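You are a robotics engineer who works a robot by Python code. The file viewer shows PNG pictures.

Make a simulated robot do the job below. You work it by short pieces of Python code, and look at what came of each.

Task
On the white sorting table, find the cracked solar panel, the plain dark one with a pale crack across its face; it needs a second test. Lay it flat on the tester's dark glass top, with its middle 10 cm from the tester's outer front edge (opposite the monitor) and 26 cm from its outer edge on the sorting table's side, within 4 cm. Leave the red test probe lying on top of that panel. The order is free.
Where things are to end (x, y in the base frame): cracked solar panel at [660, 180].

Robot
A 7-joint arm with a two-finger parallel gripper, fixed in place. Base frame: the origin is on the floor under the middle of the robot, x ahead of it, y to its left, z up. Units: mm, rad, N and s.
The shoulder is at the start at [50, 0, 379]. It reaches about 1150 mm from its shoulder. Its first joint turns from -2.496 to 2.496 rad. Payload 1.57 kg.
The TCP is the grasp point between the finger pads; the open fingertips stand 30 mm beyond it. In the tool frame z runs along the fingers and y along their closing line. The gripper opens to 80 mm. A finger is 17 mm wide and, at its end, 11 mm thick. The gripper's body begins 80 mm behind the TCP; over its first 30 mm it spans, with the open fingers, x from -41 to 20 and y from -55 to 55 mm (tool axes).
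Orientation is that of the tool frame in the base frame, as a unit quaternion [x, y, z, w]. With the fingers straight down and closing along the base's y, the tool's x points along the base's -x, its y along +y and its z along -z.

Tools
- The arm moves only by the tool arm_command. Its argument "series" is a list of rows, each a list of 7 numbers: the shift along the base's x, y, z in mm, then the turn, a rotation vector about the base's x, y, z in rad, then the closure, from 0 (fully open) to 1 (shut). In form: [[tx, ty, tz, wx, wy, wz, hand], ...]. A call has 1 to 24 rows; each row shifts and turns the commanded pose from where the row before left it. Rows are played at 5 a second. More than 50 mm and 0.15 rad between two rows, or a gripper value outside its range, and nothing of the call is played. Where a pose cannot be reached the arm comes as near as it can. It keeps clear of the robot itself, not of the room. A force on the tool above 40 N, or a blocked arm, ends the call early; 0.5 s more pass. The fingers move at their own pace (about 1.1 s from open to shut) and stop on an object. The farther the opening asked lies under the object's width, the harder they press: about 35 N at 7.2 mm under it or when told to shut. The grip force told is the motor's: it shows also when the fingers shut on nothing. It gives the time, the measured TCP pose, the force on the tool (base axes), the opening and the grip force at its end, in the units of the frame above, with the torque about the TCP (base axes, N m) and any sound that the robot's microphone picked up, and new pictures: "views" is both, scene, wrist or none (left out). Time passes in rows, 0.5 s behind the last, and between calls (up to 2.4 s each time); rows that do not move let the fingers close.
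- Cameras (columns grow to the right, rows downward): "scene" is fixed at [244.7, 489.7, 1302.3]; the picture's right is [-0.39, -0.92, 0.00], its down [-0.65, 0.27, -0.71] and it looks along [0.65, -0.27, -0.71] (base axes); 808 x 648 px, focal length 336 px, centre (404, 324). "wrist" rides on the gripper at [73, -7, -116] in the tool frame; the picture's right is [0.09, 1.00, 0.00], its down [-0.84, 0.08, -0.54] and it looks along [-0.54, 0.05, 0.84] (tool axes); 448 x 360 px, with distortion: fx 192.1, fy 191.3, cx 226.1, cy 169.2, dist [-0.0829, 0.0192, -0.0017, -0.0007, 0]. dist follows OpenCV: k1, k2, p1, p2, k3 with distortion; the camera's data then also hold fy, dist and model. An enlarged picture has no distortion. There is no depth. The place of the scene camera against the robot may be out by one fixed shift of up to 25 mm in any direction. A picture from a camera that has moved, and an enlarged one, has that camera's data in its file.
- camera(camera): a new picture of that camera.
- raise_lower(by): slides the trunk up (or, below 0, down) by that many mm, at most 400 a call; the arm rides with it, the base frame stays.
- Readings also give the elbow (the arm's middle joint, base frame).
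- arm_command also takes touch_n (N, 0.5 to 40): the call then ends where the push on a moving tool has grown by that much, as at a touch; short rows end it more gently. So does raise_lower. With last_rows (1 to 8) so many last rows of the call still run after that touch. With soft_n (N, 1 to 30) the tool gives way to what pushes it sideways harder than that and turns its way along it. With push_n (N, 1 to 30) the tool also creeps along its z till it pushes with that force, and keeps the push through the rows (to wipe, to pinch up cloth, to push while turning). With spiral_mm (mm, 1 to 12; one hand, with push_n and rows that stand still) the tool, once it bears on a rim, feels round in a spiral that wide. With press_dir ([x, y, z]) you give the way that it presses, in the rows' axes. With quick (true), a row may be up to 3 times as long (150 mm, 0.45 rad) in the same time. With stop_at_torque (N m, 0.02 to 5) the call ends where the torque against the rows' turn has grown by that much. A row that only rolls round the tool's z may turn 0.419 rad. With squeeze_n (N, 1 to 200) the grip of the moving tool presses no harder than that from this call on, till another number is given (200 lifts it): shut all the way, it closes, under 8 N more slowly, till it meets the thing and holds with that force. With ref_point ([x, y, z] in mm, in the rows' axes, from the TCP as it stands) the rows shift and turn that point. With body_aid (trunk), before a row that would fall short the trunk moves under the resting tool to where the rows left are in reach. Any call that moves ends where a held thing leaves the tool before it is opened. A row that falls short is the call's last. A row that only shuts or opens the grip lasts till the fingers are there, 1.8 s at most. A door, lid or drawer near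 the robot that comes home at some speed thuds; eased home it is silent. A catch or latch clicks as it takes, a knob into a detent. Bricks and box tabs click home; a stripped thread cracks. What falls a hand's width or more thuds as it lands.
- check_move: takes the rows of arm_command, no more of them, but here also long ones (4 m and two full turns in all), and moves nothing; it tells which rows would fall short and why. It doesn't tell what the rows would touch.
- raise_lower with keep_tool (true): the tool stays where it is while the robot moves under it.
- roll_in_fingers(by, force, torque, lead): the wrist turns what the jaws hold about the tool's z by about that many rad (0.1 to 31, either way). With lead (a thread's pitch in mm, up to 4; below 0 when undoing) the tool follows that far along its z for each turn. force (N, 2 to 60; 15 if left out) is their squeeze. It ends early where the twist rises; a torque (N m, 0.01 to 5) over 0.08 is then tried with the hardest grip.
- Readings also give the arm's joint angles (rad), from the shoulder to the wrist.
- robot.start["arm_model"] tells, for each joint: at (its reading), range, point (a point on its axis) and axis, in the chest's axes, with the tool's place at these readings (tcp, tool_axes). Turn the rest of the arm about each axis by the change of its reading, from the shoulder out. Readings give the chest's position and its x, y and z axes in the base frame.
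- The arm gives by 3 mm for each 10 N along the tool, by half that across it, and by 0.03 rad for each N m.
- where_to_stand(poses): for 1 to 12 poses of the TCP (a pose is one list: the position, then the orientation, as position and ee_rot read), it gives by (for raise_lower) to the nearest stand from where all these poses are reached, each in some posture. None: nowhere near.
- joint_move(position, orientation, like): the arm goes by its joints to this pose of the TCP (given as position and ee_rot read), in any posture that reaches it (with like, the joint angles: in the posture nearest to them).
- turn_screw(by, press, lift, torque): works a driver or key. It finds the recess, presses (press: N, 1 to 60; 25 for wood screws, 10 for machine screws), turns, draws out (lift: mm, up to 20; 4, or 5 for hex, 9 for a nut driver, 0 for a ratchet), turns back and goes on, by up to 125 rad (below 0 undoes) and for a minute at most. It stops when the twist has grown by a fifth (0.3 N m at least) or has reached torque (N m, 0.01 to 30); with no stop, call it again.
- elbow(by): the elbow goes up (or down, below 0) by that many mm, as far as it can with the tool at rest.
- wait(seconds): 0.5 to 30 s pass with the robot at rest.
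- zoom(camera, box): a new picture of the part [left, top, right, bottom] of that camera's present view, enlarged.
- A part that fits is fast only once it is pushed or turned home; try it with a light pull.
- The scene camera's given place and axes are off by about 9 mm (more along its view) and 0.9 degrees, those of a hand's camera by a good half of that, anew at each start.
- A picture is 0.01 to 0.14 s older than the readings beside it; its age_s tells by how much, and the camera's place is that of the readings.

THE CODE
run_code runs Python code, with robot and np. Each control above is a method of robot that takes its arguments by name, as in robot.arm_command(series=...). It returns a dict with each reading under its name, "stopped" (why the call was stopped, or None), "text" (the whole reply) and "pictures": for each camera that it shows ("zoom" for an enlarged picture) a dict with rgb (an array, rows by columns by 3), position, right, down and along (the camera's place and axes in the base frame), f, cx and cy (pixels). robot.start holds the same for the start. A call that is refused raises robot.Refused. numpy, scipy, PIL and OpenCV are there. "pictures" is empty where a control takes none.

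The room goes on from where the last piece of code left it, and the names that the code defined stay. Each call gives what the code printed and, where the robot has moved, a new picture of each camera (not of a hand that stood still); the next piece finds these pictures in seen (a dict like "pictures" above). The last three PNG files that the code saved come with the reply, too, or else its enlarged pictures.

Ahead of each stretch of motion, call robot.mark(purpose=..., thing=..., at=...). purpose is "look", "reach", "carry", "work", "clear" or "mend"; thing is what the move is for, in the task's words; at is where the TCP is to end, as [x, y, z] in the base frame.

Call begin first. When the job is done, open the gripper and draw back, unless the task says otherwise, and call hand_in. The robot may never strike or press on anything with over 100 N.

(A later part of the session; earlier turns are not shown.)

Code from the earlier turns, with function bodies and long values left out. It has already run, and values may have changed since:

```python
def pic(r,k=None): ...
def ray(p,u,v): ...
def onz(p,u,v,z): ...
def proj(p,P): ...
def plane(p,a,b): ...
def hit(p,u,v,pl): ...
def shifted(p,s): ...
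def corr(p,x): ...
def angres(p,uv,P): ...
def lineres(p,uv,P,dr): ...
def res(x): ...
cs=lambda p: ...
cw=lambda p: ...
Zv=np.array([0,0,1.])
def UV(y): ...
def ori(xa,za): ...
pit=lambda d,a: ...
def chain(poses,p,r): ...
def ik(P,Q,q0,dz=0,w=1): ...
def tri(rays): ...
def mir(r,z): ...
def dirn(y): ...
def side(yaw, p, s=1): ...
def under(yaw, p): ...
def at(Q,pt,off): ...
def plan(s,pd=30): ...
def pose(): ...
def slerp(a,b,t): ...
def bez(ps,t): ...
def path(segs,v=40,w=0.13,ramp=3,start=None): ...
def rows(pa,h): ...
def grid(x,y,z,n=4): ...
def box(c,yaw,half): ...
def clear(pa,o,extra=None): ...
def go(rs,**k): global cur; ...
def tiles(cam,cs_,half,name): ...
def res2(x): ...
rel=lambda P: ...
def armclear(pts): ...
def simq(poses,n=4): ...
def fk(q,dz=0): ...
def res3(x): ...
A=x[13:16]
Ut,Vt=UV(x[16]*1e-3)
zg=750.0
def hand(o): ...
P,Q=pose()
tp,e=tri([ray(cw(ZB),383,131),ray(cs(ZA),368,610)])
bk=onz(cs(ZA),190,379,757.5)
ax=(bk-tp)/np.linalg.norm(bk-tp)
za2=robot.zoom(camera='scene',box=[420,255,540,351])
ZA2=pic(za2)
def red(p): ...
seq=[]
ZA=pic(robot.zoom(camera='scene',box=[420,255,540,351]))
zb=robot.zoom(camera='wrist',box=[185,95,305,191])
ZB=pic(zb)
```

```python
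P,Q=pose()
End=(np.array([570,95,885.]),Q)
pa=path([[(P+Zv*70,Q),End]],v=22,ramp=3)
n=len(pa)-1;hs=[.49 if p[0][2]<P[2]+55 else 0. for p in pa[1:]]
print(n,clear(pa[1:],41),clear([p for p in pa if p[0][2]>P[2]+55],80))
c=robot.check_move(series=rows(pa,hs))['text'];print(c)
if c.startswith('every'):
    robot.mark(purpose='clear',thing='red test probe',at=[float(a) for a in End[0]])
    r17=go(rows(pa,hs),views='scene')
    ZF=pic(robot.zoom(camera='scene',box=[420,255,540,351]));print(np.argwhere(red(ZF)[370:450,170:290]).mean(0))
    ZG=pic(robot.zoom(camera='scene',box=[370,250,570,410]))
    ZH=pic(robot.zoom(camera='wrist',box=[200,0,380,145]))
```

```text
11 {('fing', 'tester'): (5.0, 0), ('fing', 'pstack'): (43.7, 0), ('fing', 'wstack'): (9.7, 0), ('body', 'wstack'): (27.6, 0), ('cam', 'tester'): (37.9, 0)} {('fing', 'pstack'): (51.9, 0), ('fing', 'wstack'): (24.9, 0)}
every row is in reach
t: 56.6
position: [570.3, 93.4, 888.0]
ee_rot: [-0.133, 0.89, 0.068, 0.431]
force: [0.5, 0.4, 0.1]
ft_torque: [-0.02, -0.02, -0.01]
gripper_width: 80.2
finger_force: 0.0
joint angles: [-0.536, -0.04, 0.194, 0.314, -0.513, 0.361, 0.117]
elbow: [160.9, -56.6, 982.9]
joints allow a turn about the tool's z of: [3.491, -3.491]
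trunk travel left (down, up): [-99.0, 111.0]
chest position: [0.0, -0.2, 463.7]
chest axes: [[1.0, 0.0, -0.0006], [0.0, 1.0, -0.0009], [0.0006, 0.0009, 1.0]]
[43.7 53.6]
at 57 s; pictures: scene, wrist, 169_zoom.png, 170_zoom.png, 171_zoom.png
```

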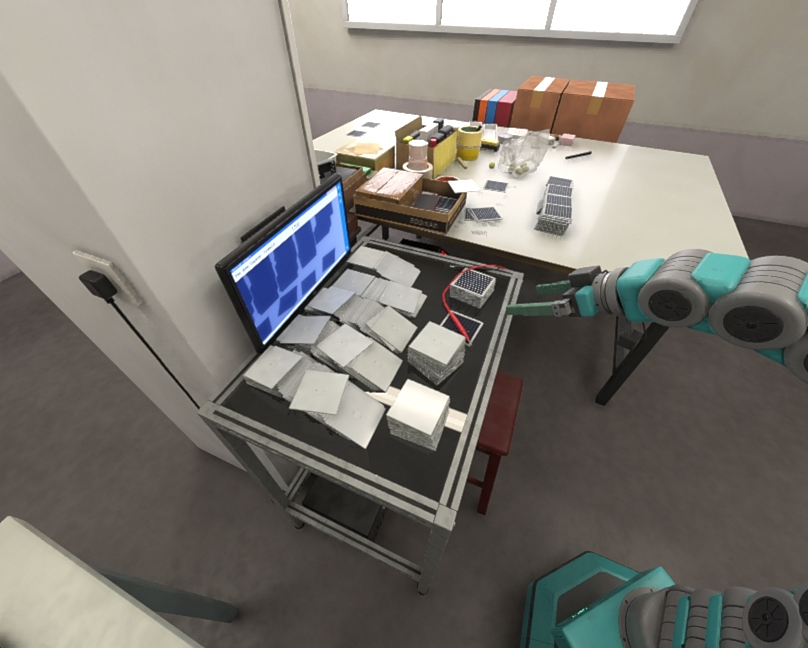

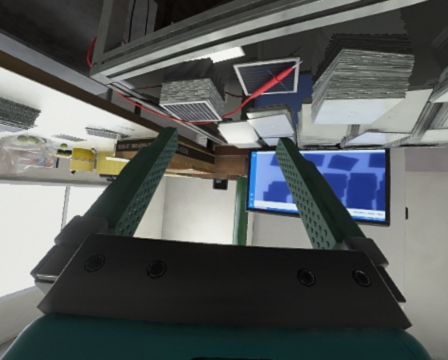

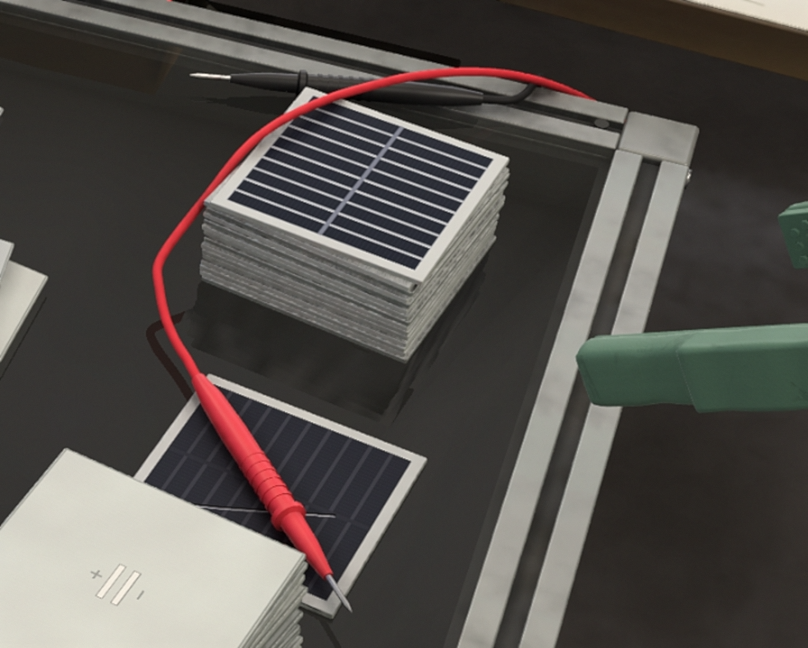

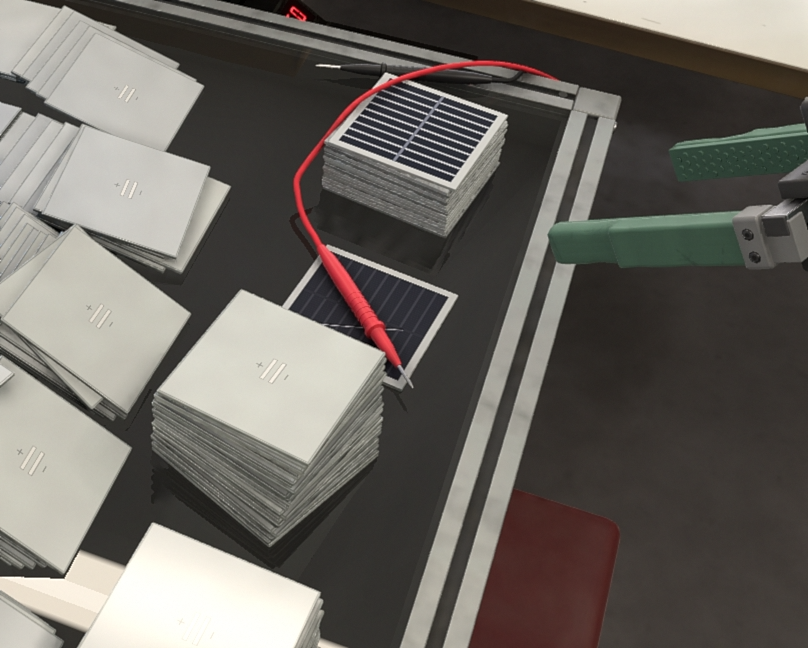

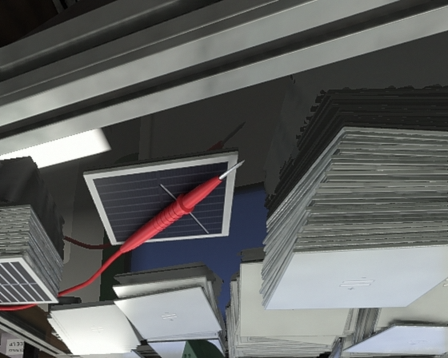

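```python
c=[onz(cs(ZF),*q,zg+2.4) for q in [(208,374),(427,458),(333,614)]];M=(c[0]+c[2])/2
print('middle',M,'from front',(M-A)@Ut,'from side',-(M-A)@Vt,'off',np.linalg.norm(M[:2]-[660,180]))
print('probe mid',(onz(cs(ZF),352,612,759)+onz(cs(ZF),198,376,757.5))/2)
```

```text
middle [666.4 181.2 752.4] from front 99.6713602878968 from side 256.25881112074075 off 6.563452165356876
probe mid [661.3 183.5 758.2]
at 57 s; pictures: none, as the robot has not moved
```

Request:
hand_in()

```text
Handed in.
```

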